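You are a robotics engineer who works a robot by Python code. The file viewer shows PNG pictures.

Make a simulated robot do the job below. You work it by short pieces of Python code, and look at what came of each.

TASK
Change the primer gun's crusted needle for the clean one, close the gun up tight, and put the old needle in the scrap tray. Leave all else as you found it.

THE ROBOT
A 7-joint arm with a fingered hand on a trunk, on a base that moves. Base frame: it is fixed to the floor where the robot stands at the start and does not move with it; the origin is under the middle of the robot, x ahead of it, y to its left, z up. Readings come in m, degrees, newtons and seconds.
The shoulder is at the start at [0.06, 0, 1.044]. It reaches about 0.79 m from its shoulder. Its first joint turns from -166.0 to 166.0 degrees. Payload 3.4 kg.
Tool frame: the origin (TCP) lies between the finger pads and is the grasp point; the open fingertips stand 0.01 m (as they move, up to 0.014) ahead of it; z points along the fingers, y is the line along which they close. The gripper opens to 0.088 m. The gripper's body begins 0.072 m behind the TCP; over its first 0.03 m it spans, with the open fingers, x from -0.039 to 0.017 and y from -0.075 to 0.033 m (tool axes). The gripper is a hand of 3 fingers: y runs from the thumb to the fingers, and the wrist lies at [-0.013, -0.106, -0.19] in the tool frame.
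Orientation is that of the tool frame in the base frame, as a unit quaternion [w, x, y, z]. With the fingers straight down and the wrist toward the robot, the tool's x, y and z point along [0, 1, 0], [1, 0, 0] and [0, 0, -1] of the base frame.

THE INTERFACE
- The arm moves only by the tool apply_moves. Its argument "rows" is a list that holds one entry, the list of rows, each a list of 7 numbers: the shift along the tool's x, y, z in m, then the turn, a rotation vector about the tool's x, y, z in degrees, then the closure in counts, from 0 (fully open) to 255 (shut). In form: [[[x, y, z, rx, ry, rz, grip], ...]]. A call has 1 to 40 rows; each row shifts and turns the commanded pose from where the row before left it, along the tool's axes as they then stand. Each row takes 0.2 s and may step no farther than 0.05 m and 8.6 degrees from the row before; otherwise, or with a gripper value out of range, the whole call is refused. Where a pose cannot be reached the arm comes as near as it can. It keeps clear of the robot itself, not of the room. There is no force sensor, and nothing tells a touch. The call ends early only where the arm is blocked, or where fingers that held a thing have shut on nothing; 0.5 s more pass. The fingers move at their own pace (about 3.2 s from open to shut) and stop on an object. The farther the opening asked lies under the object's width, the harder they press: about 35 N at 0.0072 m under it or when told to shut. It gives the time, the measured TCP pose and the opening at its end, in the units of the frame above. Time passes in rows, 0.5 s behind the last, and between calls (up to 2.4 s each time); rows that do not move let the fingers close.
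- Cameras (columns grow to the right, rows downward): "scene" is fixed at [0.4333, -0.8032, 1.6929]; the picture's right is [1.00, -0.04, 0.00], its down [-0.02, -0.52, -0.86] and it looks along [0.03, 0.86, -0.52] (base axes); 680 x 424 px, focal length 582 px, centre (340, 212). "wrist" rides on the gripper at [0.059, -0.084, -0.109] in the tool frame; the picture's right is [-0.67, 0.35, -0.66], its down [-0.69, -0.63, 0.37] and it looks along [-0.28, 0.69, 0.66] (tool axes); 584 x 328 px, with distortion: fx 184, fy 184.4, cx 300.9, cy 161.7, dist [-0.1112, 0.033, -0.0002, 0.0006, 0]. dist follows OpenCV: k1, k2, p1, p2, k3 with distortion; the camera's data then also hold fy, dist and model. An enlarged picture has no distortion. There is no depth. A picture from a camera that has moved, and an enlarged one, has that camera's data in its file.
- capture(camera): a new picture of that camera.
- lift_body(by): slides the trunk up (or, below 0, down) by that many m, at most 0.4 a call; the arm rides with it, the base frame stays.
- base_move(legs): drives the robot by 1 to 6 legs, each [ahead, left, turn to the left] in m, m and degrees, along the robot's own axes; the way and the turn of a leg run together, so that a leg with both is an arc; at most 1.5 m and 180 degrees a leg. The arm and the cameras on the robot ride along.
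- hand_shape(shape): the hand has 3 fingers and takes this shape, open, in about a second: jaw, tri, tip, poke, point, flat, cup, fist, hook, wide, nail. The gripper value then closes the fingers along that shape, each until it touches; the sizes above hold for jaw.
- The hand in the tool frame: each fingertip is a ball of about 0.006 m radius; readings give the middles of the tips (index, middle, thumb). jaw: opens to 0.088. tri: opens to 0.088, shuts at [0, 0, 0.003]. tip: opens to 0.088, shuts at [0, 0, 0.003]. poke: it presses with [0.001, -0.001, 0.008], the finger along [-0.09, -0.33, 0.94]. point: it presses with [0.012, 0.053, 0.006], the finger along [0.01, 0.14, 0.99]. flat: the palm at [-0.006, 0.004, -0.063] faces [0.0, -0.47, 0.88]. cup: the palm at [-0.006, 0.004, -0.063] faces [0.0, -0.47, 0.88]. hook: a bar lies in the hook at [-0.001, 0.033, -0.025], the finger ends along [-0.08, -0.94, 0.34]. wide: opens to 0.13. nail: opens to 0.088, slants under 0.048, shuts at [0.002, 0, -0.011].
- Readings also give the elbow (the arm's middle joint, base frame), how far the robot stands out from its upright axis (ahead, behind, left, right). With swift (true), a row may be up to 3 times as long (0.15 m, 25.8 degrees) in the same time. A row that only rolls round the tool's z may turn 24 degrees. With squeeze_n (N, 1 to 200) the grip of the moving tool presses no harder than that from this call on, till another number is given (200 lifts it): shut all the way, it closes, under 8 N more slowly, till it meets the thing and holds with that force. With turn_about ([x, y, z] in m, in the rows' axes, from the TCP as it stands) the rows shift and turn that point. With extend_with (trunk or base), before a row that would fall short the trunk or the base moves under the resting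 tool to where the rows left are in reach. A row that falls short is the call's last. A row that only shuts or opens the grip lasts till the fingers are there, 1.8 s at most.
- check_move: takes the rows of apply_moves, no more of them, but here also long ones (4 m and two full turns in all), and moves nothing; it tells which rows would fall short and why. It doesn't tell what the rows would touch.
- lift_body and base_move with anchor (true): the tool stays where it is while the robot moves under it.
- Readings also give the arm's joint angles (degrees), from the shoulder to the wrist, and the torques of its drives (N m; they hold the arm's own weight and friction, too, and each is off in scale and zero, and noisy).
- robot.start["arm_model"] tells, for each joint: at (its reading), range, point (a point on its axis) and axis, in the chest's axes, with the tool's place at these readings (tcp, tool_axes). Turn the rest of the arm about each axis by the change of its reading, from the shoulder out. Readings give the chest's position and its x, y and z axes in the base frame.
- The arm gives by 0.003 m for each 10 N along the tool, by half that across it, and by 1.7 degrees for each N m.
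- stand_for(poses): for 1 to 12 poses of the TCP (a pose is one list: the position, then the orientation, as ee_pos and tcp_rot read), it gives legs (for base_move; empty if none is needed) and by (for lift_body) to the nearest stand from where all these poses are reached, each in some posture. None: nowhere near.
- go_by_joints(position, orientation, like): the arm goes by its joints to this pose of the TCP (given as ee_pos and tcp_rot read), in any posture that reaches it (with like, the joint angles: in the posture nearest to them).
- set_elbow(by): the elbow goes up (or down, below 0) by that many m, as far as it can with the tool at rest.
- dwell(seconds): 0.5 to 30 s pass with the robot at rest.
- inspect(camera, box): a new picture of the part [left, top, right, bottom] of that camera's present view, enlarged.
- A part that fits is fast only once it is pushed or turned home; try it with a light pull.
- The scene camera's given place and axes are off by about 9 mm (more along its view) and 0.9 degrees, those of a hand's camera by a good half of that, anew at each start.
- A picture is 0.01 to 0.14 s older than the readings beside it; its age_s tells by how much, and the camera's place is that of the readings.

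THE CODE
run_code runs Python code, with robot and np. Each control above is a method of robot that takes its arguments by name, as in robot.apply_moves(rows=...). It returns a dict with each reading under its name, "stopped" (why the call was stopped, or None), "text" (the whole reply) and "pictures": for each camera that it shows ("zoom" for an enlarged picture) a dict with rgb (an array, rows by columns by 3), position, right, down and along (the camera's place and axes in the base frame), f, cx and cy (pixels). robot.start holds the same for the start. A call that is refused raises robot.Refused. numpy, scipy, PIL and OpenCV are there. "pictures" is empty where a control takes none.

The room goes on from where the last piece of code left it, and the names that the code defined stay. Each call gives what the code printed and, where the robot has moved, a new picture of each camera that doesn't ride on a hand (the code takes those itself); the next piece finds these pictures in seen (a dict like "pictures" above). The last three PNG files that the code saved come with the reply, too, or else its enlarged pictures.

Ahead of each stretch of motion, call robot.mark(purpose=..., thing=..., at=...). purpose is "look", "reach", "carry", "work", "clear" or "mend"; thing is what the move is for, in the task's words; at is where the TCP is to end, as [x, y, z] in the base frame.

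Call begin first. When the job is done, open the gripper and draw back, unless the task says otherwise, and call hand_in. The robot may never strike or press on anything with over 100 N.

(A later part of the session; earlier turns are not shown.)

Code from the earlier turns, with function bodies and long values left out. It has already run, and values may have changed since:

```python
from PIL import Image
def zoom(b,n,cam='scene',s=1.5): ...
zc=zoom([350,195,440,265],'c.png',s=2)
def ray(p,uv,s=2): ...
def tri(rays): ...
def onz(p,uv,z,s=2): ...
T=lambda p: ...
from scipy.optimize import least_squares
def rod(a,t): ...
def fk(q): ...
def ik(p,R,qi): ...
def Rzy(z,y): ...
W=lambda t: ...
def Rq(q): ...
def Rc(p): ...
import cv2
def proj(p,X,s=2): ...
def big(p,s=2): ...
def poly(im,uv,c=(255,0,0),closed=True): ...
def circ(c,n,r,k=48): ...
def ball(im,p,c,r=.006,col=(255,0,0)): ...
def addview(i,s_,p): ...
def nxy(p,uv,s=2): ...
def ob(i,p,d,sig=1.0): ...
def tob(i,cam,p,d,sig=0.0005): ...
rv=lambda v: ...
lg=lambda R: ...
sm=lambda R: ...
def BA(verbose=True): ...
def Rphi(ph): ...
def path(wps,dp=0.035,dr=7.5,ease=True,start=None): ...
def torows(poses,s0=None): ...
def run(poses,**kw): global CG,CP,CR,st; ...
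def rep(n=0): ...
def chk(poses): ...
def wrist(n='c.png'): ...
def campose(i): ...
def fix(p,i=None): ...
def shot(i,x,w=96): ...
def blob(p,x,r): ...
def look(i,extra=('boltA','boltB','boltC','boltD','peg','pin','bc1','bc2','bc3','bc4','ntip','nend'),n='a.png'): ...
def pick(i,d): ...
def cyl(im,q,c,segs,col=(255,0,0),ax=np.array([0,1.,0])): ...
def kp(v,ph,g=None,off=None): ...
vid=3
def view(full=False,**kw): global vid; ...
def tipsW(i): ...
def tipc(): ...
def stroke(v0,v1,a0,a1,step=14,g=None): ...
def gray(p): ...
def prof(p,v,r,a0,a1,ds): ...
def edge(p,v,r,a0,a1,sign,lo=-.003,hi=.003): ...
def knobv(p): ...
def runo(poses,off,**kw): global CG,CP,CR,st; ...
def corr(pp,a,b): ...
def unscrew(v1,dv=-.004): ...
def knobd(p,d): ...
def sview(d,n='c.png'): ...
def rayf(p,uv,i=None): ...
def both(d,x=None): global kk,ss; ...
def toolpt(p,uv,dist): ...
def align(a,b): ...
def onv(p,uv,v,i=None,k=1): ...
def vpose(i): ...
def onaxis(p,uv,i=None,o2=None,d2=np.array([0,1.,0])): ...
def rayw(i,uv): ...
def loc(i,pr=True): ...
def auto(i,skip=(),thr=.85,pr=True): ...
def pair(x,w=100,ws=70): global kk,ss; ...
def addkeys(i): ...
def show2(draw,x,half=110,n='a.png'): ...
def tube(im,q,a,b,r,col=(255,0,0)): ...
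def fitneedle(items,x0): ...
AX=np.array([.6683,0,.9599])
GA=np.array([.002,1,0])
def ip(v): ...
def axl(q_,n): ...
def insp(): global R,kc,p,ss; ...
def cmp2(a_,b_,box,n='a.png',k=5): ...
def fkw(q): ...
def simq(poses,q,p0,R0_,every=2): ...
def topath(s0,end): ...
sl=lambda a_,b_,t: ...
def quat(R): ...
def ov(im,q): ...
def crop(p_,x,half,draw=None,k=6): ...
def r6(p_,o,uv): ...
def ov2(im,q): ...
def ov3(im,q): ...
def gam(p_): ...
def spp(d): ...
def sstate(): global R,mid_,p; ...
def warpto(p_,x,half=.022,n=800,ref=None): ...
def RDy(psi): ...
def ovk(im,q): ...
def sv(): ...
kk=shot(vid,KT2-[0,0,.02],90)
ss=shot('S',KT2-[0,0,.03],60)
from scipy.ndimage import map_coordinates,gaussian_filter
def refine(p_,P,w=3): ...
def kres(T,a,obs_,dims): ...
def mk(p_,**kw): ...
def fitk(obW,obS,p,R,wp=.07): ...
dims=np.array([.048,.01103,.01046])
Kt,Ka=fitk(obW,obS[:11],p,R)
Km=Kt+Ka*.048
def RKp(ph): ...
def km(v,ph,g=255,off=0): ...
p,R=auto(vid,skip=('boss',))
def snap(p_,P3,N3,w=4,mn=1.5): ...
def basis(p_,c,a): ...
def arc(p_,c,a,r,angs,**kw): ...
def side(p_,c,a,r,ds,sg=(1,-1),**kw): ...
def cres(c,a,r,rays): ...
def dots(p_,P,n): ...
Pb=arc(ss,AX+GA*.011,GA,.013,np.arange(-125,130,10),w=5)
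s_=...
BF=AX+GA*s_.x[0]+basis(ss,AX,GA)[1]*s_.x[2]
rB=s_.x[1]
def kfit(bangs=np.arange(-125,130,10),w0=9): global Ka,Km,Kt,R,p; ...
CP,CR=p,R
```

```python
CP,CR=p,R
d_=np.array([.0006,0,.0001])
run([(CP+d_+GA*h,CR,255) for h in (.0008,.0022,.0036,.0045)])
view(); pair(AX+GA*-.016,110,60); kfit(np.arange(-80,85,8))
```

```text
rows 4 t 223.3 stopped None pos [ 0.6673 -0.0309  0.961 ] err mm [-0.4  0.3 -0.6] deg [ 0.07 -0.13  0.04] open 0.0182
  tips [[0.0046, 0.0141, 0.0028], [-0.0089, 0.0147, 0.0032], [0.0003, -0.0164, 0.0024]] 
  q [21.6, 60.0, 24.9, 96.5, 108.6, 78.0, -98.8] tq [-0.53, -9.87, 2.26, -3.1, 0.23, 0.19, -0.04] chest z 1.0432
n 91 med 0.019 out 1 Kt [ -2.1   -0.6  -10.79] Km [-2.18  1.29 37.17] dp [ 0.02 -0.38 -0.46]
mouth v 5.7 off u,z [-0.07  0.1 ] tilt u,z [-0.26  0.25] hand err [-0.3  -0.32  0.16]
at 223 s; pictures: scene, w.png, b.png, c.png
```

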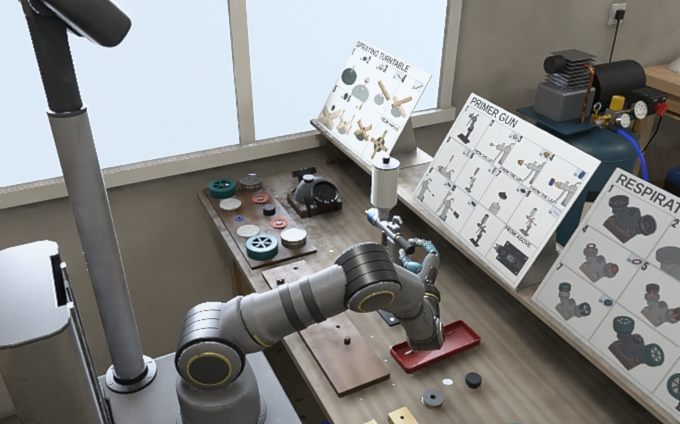

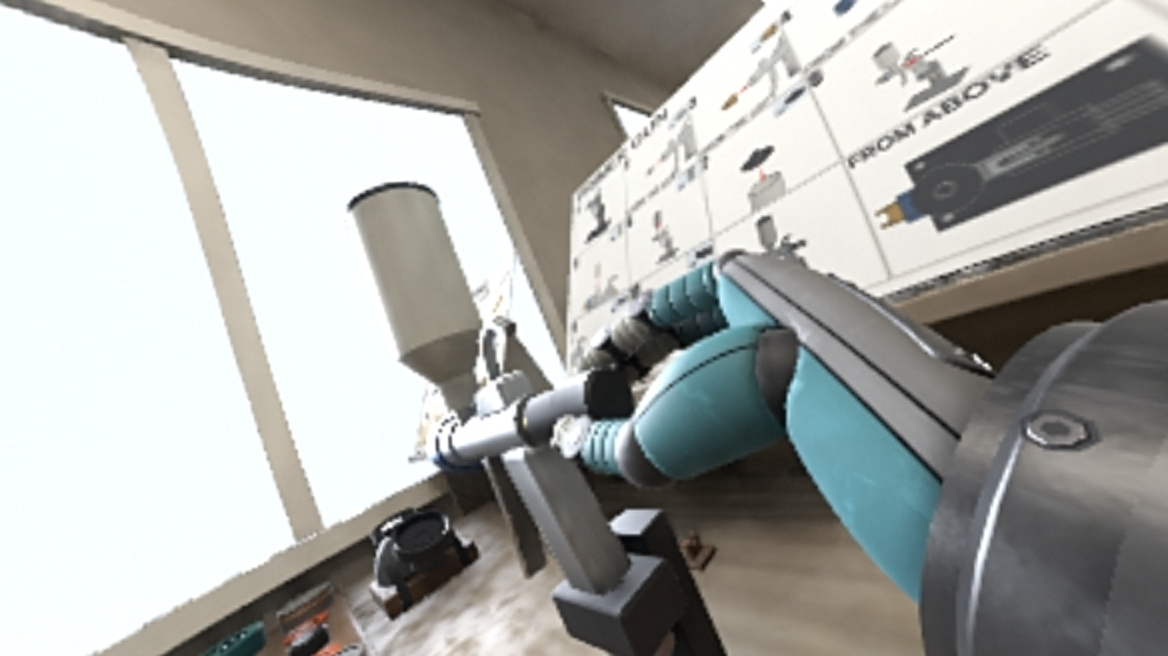

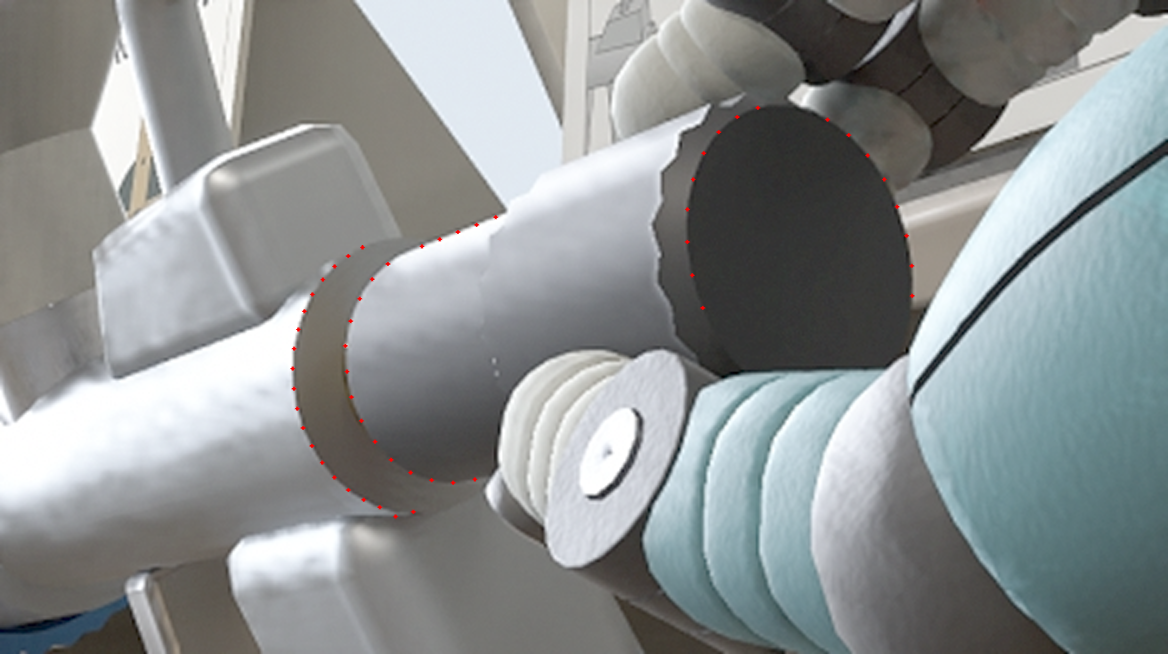

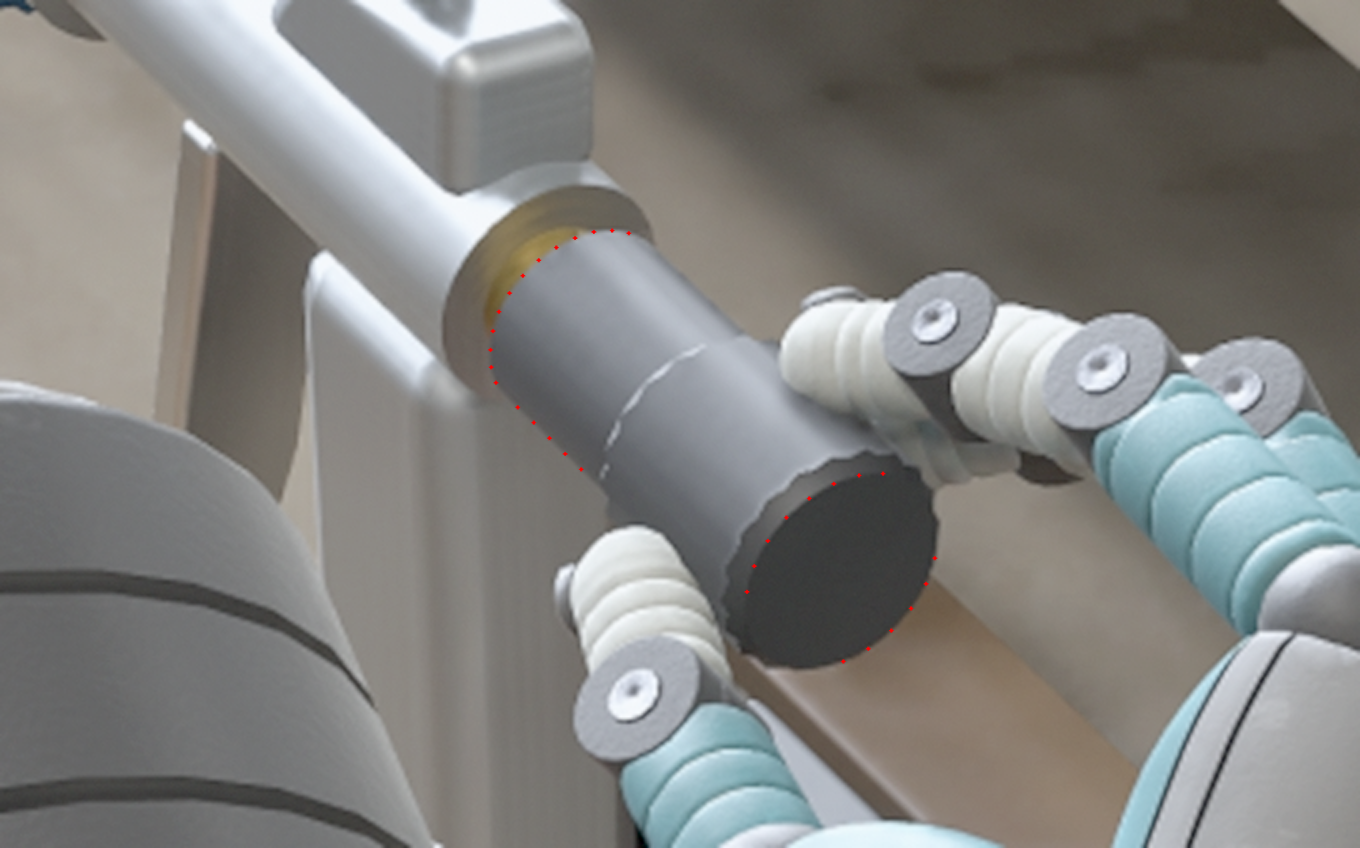

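```python
def mouthv(p_,v0,pr=True):
    v=v0
    for w in (5,2):
        c=BF+GA*(v-BF[1]); ob_=[('m',*rayf(p_,u)) for u in arc(p_,c,GA,dims[2],np.arange(-70,75,7),w=w)]+[('t',*rayf(p_,u)) for u in arc(p_,c-GA*.048,GA,dims[1],np.r_[-50:51:10,140:221:10],w=min(w,3))]
        s_=least_squares(lambda x:kres(BF+GA*(x[0]-BF[1]-.048),GA,ob_,dims),[v],x_scale=1e-3,loss='cauchy',f_scale=.3 if w==5 else .07); v=s_.x[0]
    if pr: print('scene mouth v',round(v*1000,2),'n',len(ob_),'med',np.median(abs(s_.fun)).round(3))
    return v
zc=dict(zc); zc['vid']='S'; V0=mouthv(zc,.0108); mouthv(ss,.0057)
robot.mark(purpose='work',thing='rear knob of the primer gun',at=W(CP+GA*.005).tolist())
CP,CR=p,R
run([(CP+GA*h,CR,255) for h in (.001,.002,.0026)])
view(); pair(AX+GA*-.016,110,60); kfit(np.arange(-80,85,8)); mouthv(ss,(p+R@Km)[1])
```

```text
scene mouth v 10.01 n 39 med 0.074
scene mouth v 5.67 n 41 med 0.087
rows 3 t 224.0 stopped None pos [ 0.6671 -0.0304  0.961 ] err mm [-0.3 -1.5 -0.7] deg [ 0.03  0.03 -0.08] open 0.0169
  tips [[0.0056, 0.0128, 0.004], [-0.0089, 0.0147, 0.0032], [0.0003, -0.0164, 0.0024]] 
  q [21.5, 60.0, 24.9, 96.6, 108.8, 77.9, -99.1] tq [-2.38, -9.34, 3.23, -2.67, -0.23, -0.05, -0.09] chest z 1.0446
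n 91 med 0.02 out 1 Kt [ -2.16  -0.42 -11.25] Km [-2.21  1.36 36.71] dp [ 0.04 -0.28  0.38]
mouth v 5.72 off u,z [-0.06  0.11] tilt u,z [-0.23  0.29] hand err [-0.2  -2.13 -0.05]
scene mouth v 5.7 n 41 med 0.079
at 224 s; pictures: scene, w.png, b.png, c.png
```

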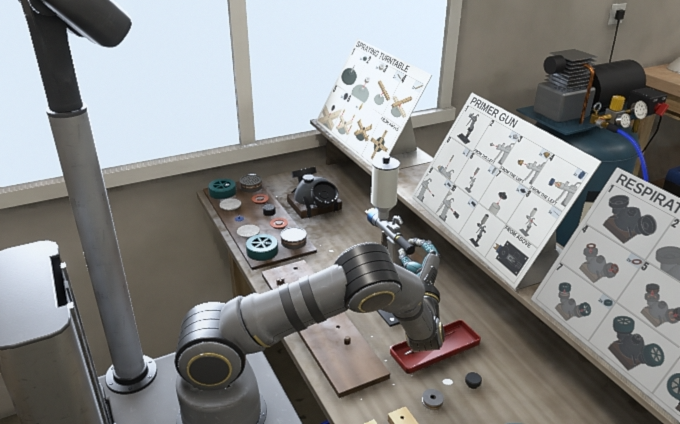

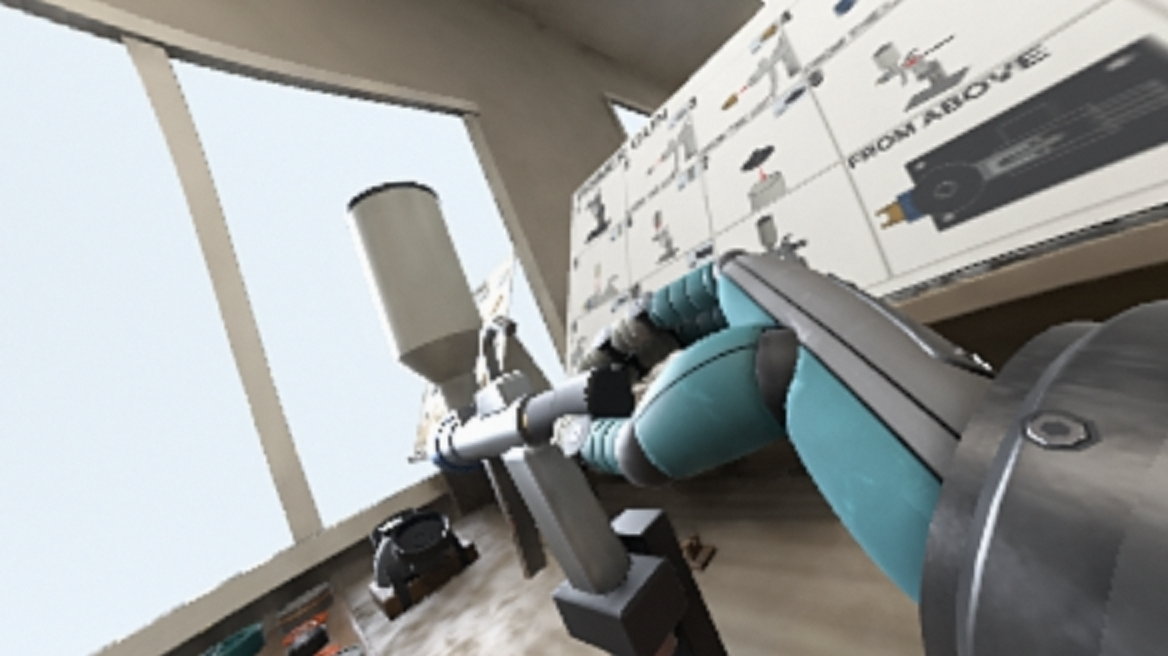

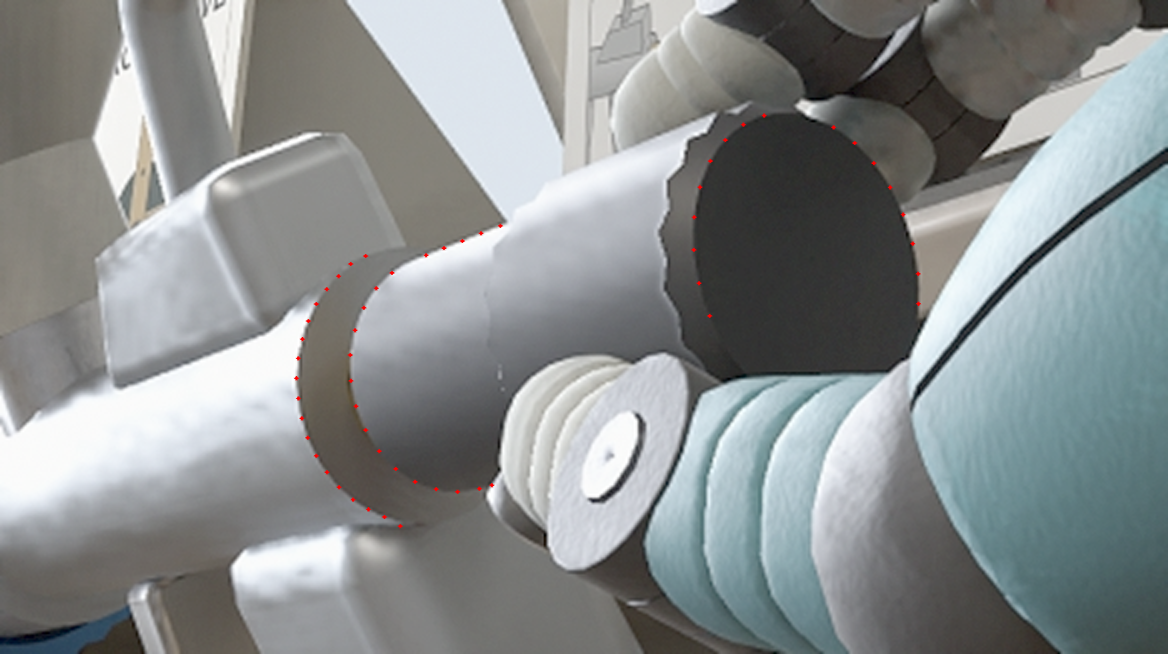

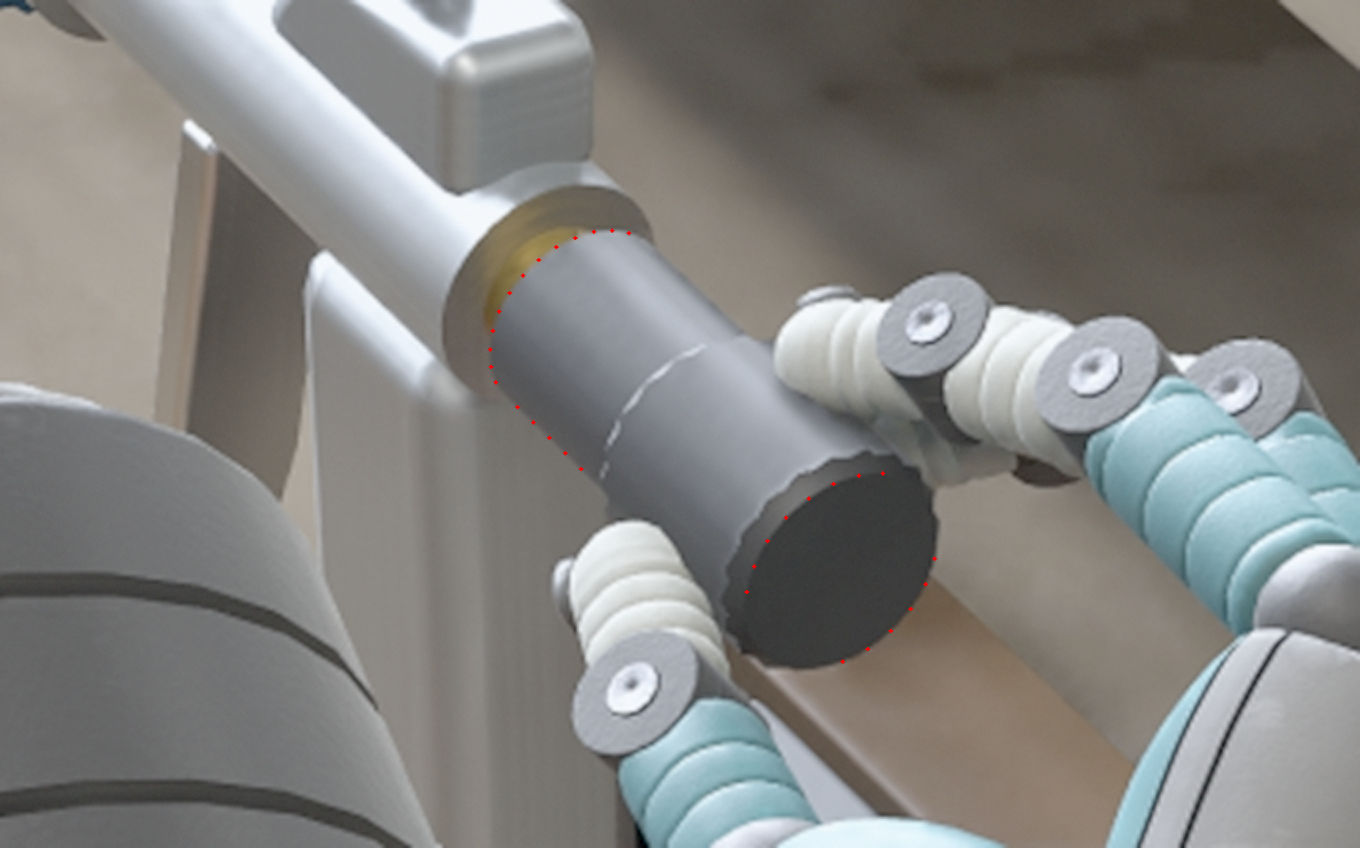

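```python
def turn(deg,dv,step=8.2,g=255):
    n=int(np.ceil(abs(deg)/step))+1; w=np.ones(n); w[0]=w[-1]=.5; s=np.cumsum(w)/w.sum(); ga=GA/np.linalg.norm(GA); out=[]
    for t in s:
        Q=rv(ga*np.radians(deg*t)); out.append((BF+Q@(CP-BF)+ga*dv*t,Q@CR,g))
    return out
def wfit(v0,save=True):
    global kk,p,R
    view(); p0,R=vpose(vid); kk=shot(vid,AX+GA*-.012,110); x=np.r_[0,0,0,v0]
    for w in (9,4,2.5):
        Mw=BF-x[:3]+GA*(x[3]-BF[1]); Tw=Mw-GA*.048
        W_=dict(t=arc(kk,Tw,GA,dims[1],np.r_[-20:90:8,125:220:8],w=min(w,7)),m=arc(kk,Mw,GA,dims[2],np.arange(-75,80,8),w=w),s=side(kk,Mw,GA,dims[2],[-.002,-.005,-.008,-.011,-.014],(1,),w=w))
        B_=arc(kk,BF-x[:3],GA,rB,np.arange(-80,85,8),w=w); rB_=[rayf(kk,u) for u in B_]; oW=[(k,*rayf(kk,u)) for k in W_ for u in W_[k]]
        s_=least_squares(lambda x:np.r_[kres(BF-x[:3]+GA*(x[3]-BF[1]-.048),GA,oW,dims),cres(BF-x[:3],GA,rB,rB_),x[:3]*50],x,x_scale=1e-3,loss='cauchy',f_scale=.4 if w==9 else .07); x=s_.x
    p=p0+x[:3]; c=BF+GA*(p[1]+.003-BF[1])
    print('wrist: mouth v',round(x[3]*1000,2),'n',len(s_.fun),'med',np.median(abs(s_.fun)).round(3),'axis in tool',((R.T@(c-p))[:2]*1000).round(2),'hand err',((p-CP)*1000).round(2),'tcp v',round(p[1]*1000,1))
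    if save: dots(kk,sum(W_.values(),[])+B_,'b.png')
    return x[3]
wfit(.0057); k_before=kk
run(turn(150,.0001),squeeze_n=12); wfit(.006)
```

```text
wrist: mouth v 5.89 n 73 med 0.019 axis in tool [-1.97 -0.19] hand err [ 0.09 -1.6  -0.02] tcp v -30.5
rows 20 t 228.7 stopped None pos [ 0.6715 -0.0308  0.9573] err mm [ 1.7 -2.  -1.4] deg [-0.09 -0.21 -0.26] open 0.0164
  tips [[0.0052, 0.0131, 0.003], [-0.0089, 0.0147, 0.0032], [-0.0007, -0.0152, 0.0039]] 
  q [4.2, 55.6, 6.6, 62.0, 50.6, 88.7, 93.7] tq [-2.07, -11.55, 2.02, -4.76, 0.55, 0.61, -0.01] chest z 1.0446
wrist: mouth v 6.32 n 73 med 0.019 axis in tool [-2.8  -0.86] hand err [ 0.28 -1.06 -1.02] tcp v -29.9
at 229 s; pictures: scene, w.png, b.png
```

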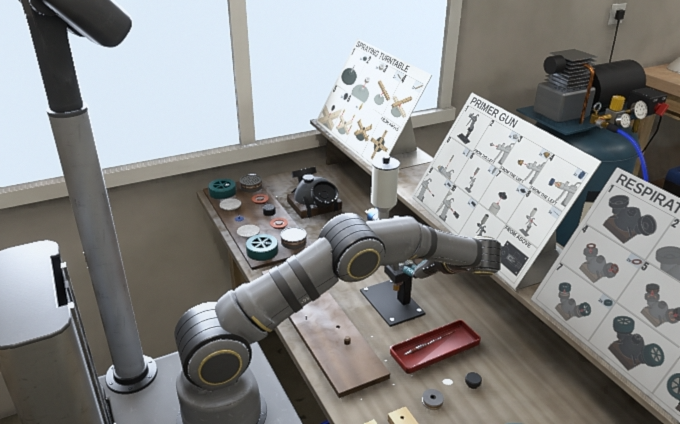

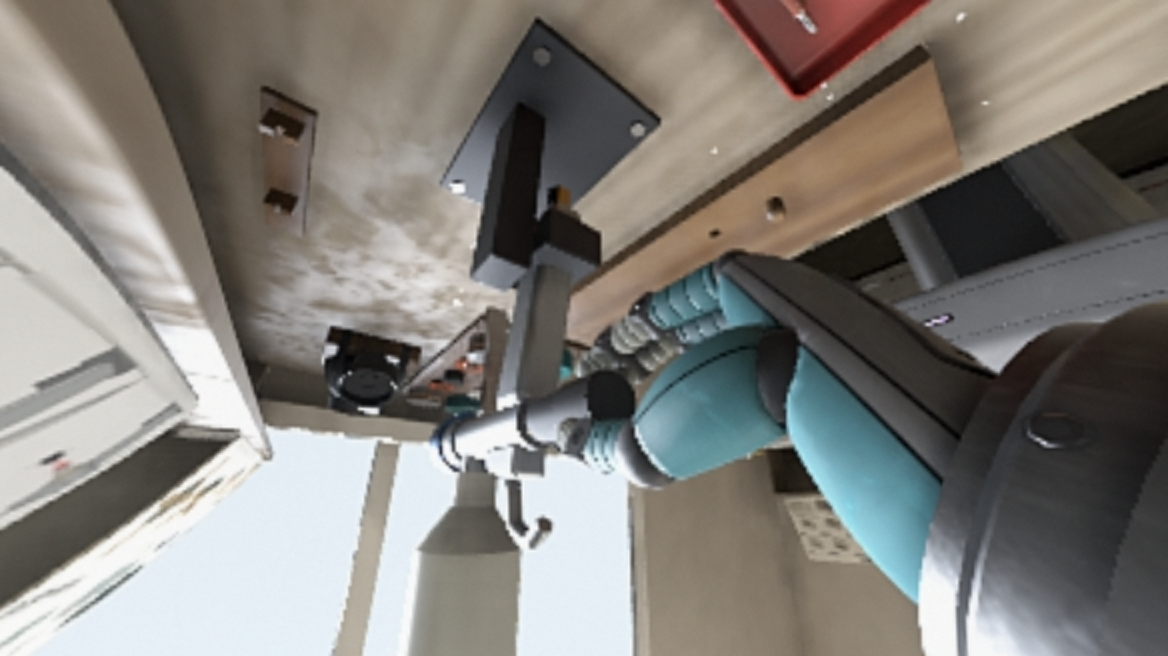

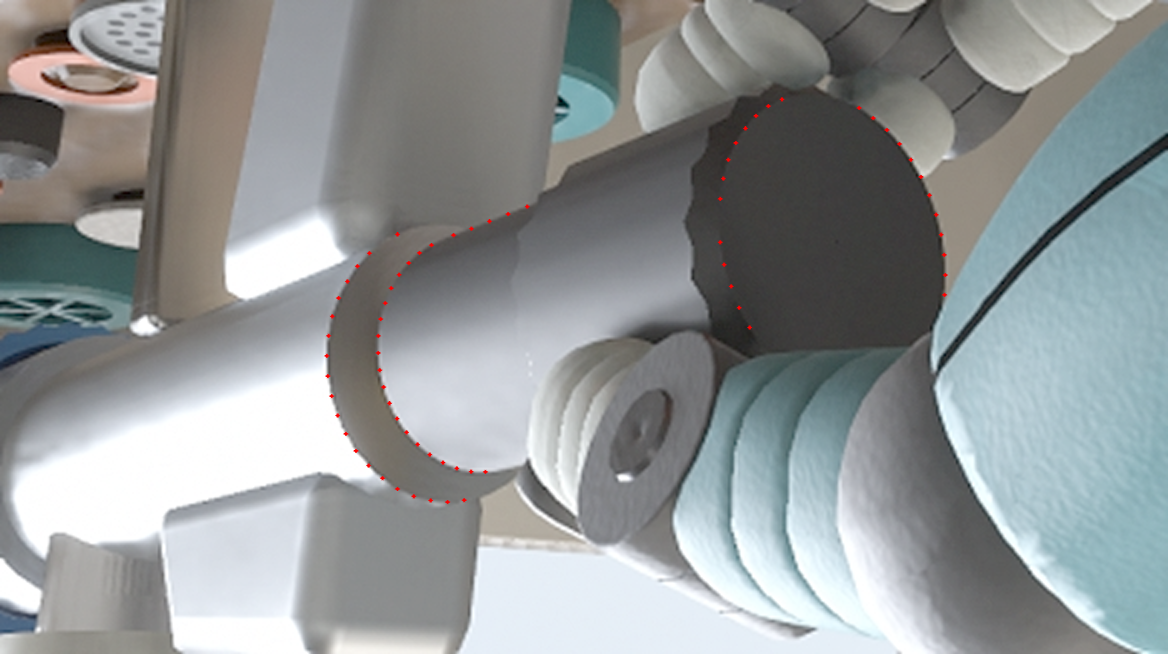

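```python
run([(CP-GA*h,CR,255) for h in (.0015,.003)]); wfit(.0063)
```

```text
rows 2 t 229.3 stopped None pos [ 0.6705 -0.0313  0.9575] err mm [ 0.7  0.5 -1.2] deg [-0.09 -0.21 -0.26] open 0.0164
  tips [[0.0052, 0.0131, 0.003], [-0.0089, 0.0147, 0.0032], [-0.0007, -0.0152, 0.0039]] 
  q [4.3, 55.5, 6.6, 62.1, 50.6, 88.9, 93.7] tq [-0.12, -11.21, 1.09, -4.96, 0.21, 0.92, -0.08] chest z 1.0434
wrist: mouth v 6.32 n 73 med 0.02 axis in tool [-2.57 -0.86] hand err [ 0.1   1.53 -0.91] tcp v -30.3
at 229 s; pictures: scene, w.png, b.png
```

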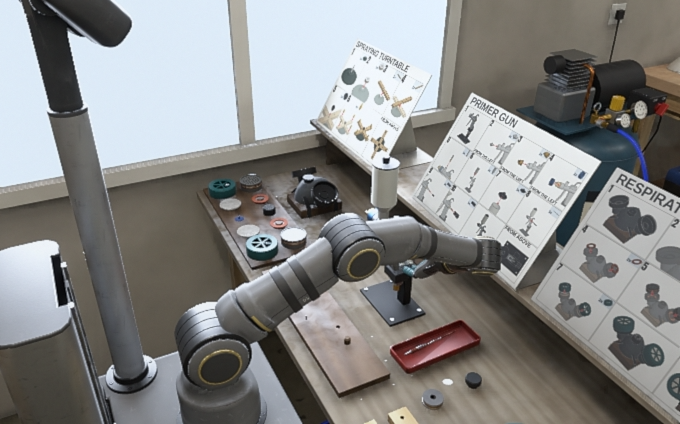

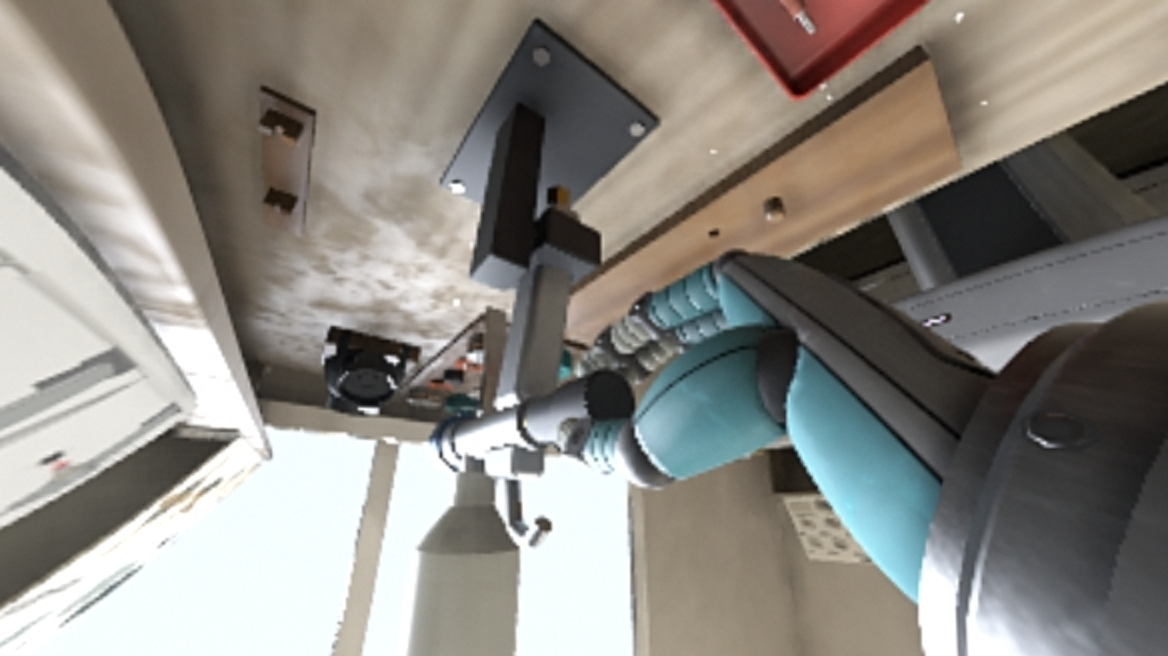

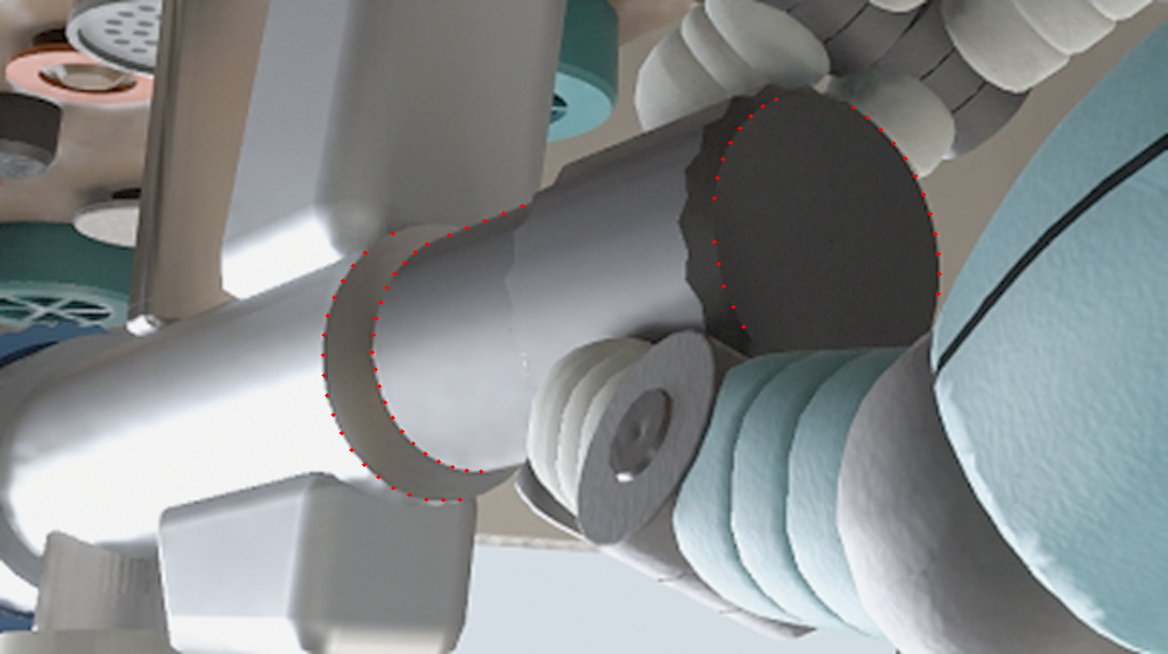

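```python
GO=np.array([-.002,.0003,0]); MV=.00613
def back(ph0=120):
    v=MV-.0365
    ps=[(CP,CR,150),kp(v,ph0-7,140)]+[kp(v,a,140) for a in ph0-7+(-40-ph0+7)*np.cumsum([.7,1,1,1,1,1,.8,.4])/6.9]
    runo(ps,GO)
def sm():
    global ss,MV
    ss=shot('S',AX+GA*-.014,60); MV=mouthv(ss,MV); print('to go mm',round((V0-MV)*1000,2)); Image.fromarray(big(ss)).save('c.png')
robot.mark(purpose='work',thing='rear knob of the primer gun',at=W(kp(V0-.0365,0)[0]).tolist())
back(); sm(); wfit(MV)
```

```text
rows 10 t 232.9 stopped None pos [ 0.6665 -0.0303  0.9593] err mm [-0.3  0.1 -1.9] deg [-0.11  0.11  0.23] open 0.0387
  tips [[0.0043, 0.0246, 0.003], [-0.0095, 0.0258, 0.0027], [0.0008, -0.0264, 0.0029]] 
  q [21.2, 64.1, 25.4, 93.4, 108.0, 83.2, -108.0] tq [-0.43, -10.81, 2.7, -3.52, 0.14, 0.67, 0.03] chest z 1.0433
scene mouth v 6.23 n 40 med 0.059
to go mm 3.78
wrist: mouth v 6.28 n 71 med 0.034 axis in tool [-1.65  1.74] hand err [-0.93  0.61 -1.2 ] tcp v -29.8
at 233 s; pictures: scene, c.png, w.png, b.png
```

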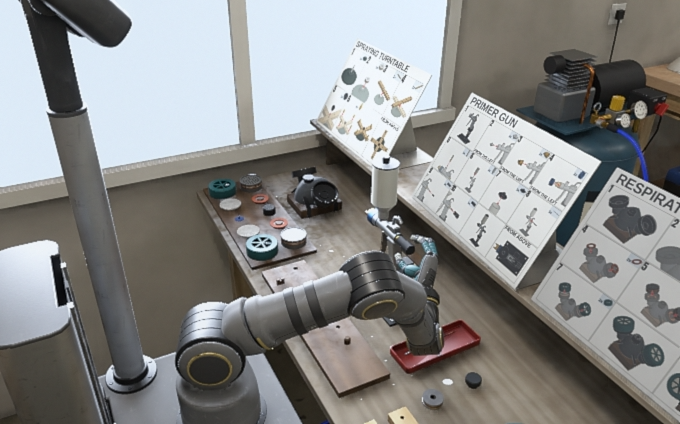

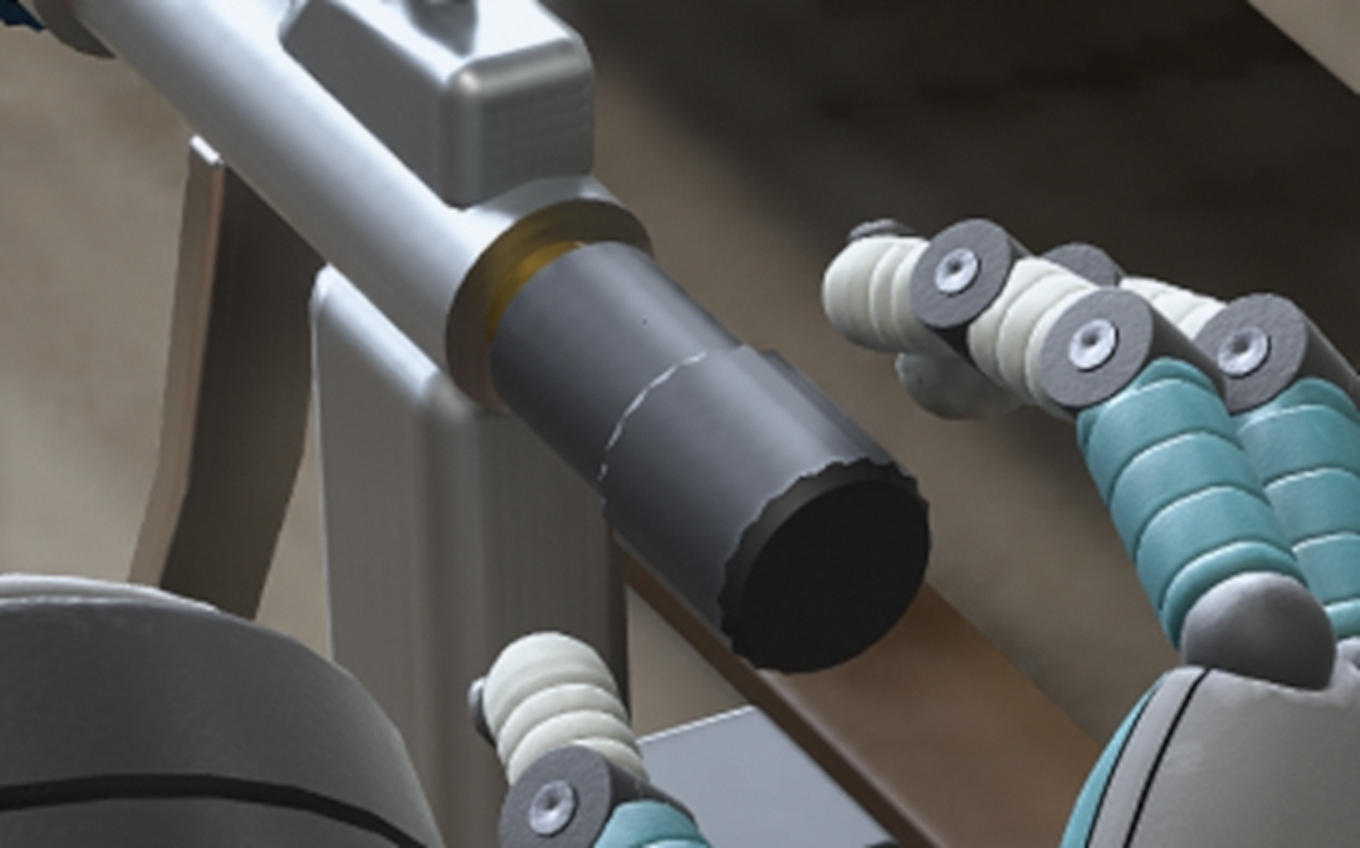

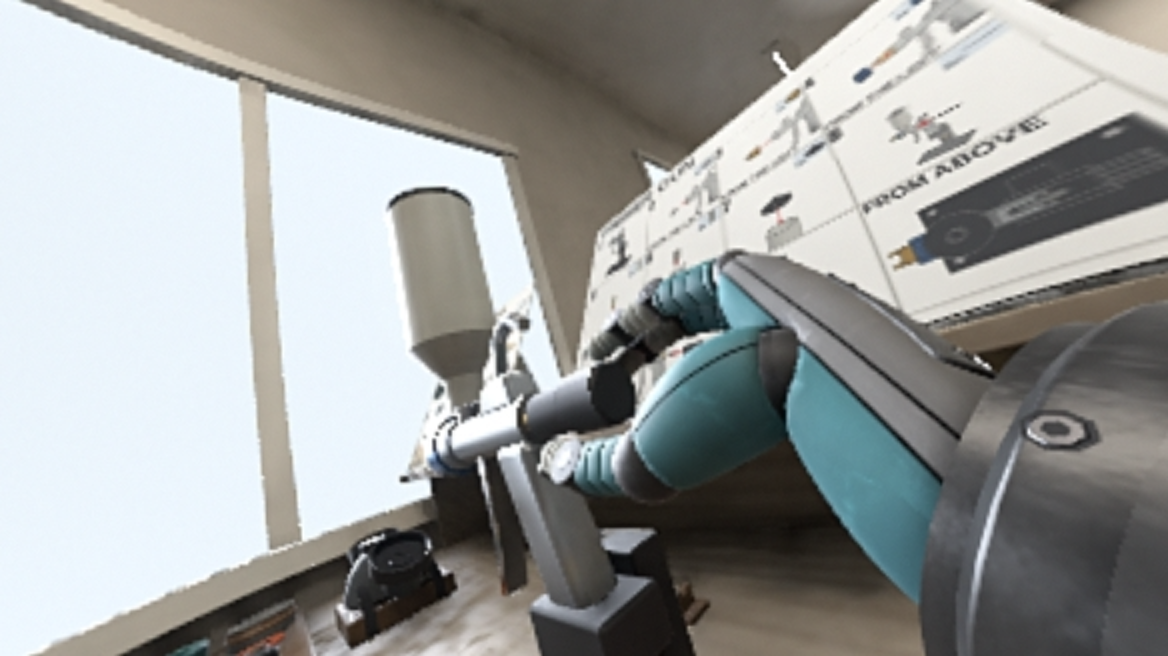

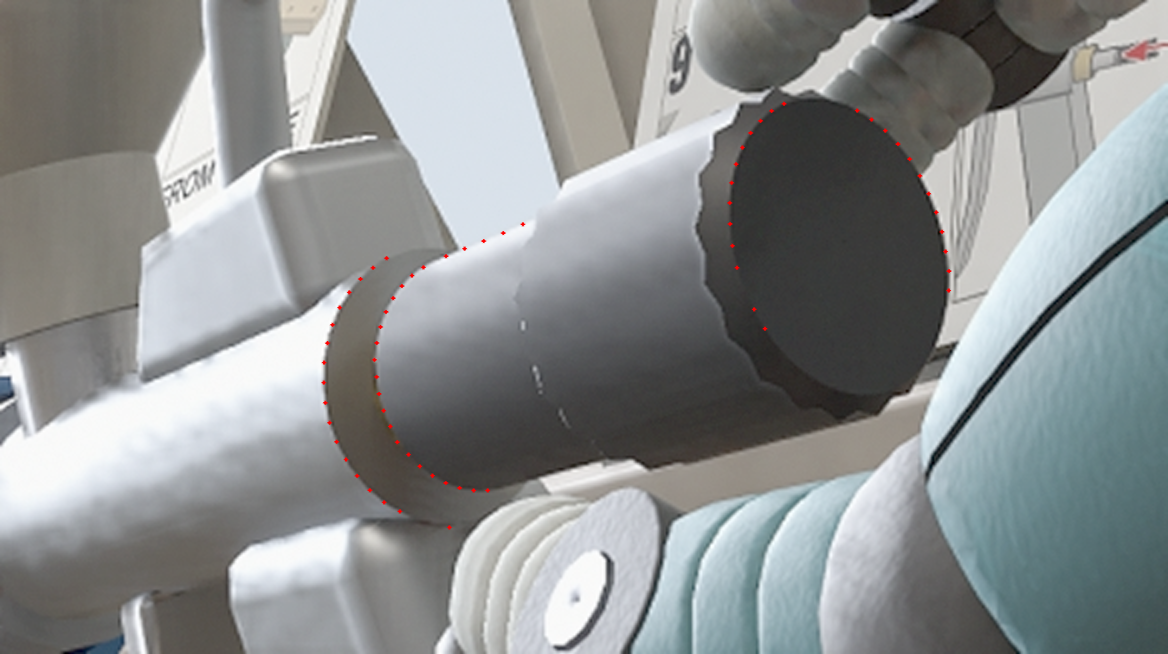

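```python
def fwd(a1=120,sq=14):
    global MV
    v=MV-.0365; dv=(a1+40)/360*.001
    runo([(CP,CR,255)]+stroke(v,v+dv+.0003,-40,a1,8.4,255),GO,squeeze_n=sq); MV+=dv
fwd(); wfit(MV); Image.open('b.png').save('a.png')
back(); sm(); wfit(MV,False)
```

```text
rows 22 t 238.9 stopped None pos [ 0.6698 -0.0303  0.9585] err mm [-0.4 -0.7 -0.7] deg [-0.25  0.08 -0.02] open 0.0172
  tips [[0.0046, 0.0132, 0.0037], [-0.0084, 0.0145, 0.003], [-0.0005, -0.0157, 0.0024]] 
  q [3.9, 56.4, 7.2, 59.1, 47.8, 90.3, 95.9] tq [-0.64, -10.75, 0.98, -3.74, -0.34, 1.04, -0.02] chest z 1.0433
wrist: mouth v 6.75 n 72 med 0.016 axis in tool [-2.07 -0.51] hand err [-0.41  0.42 -0.73] tcp v -29.1
rows 10 t 242.4 stopped None pos [ 0.6663 -0.0314  0.9599] err mm [-0.5 -1.6 -1.3] deg [-0.16  0.01 -0.03] open 0.0387
  tips [[0.0059, 0.0249, 0.0027], [-0.0093, 0.0248, 0.0041], [0.0002, -0.0263, 0.0024]] 
  q [22.9, 64.7, 27.5, 93.4, 106.6, 81.8, -108.6] tq [0.03, -10.46, 2.77, -3.68, 0.29, 0.73, -0.02] chest z 1.0428
scene mouth v 6.66 n 41 med 0.066
to go mm 3.36
wrist: mouth v 6.7 n 75 med 0.033 axis in tool [-1.26  1.03] hand err [-0.15 -0.67 -1.04] tcp v -30.5
at 242 s; pictures: scene, a.png, c.png, w.png
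```

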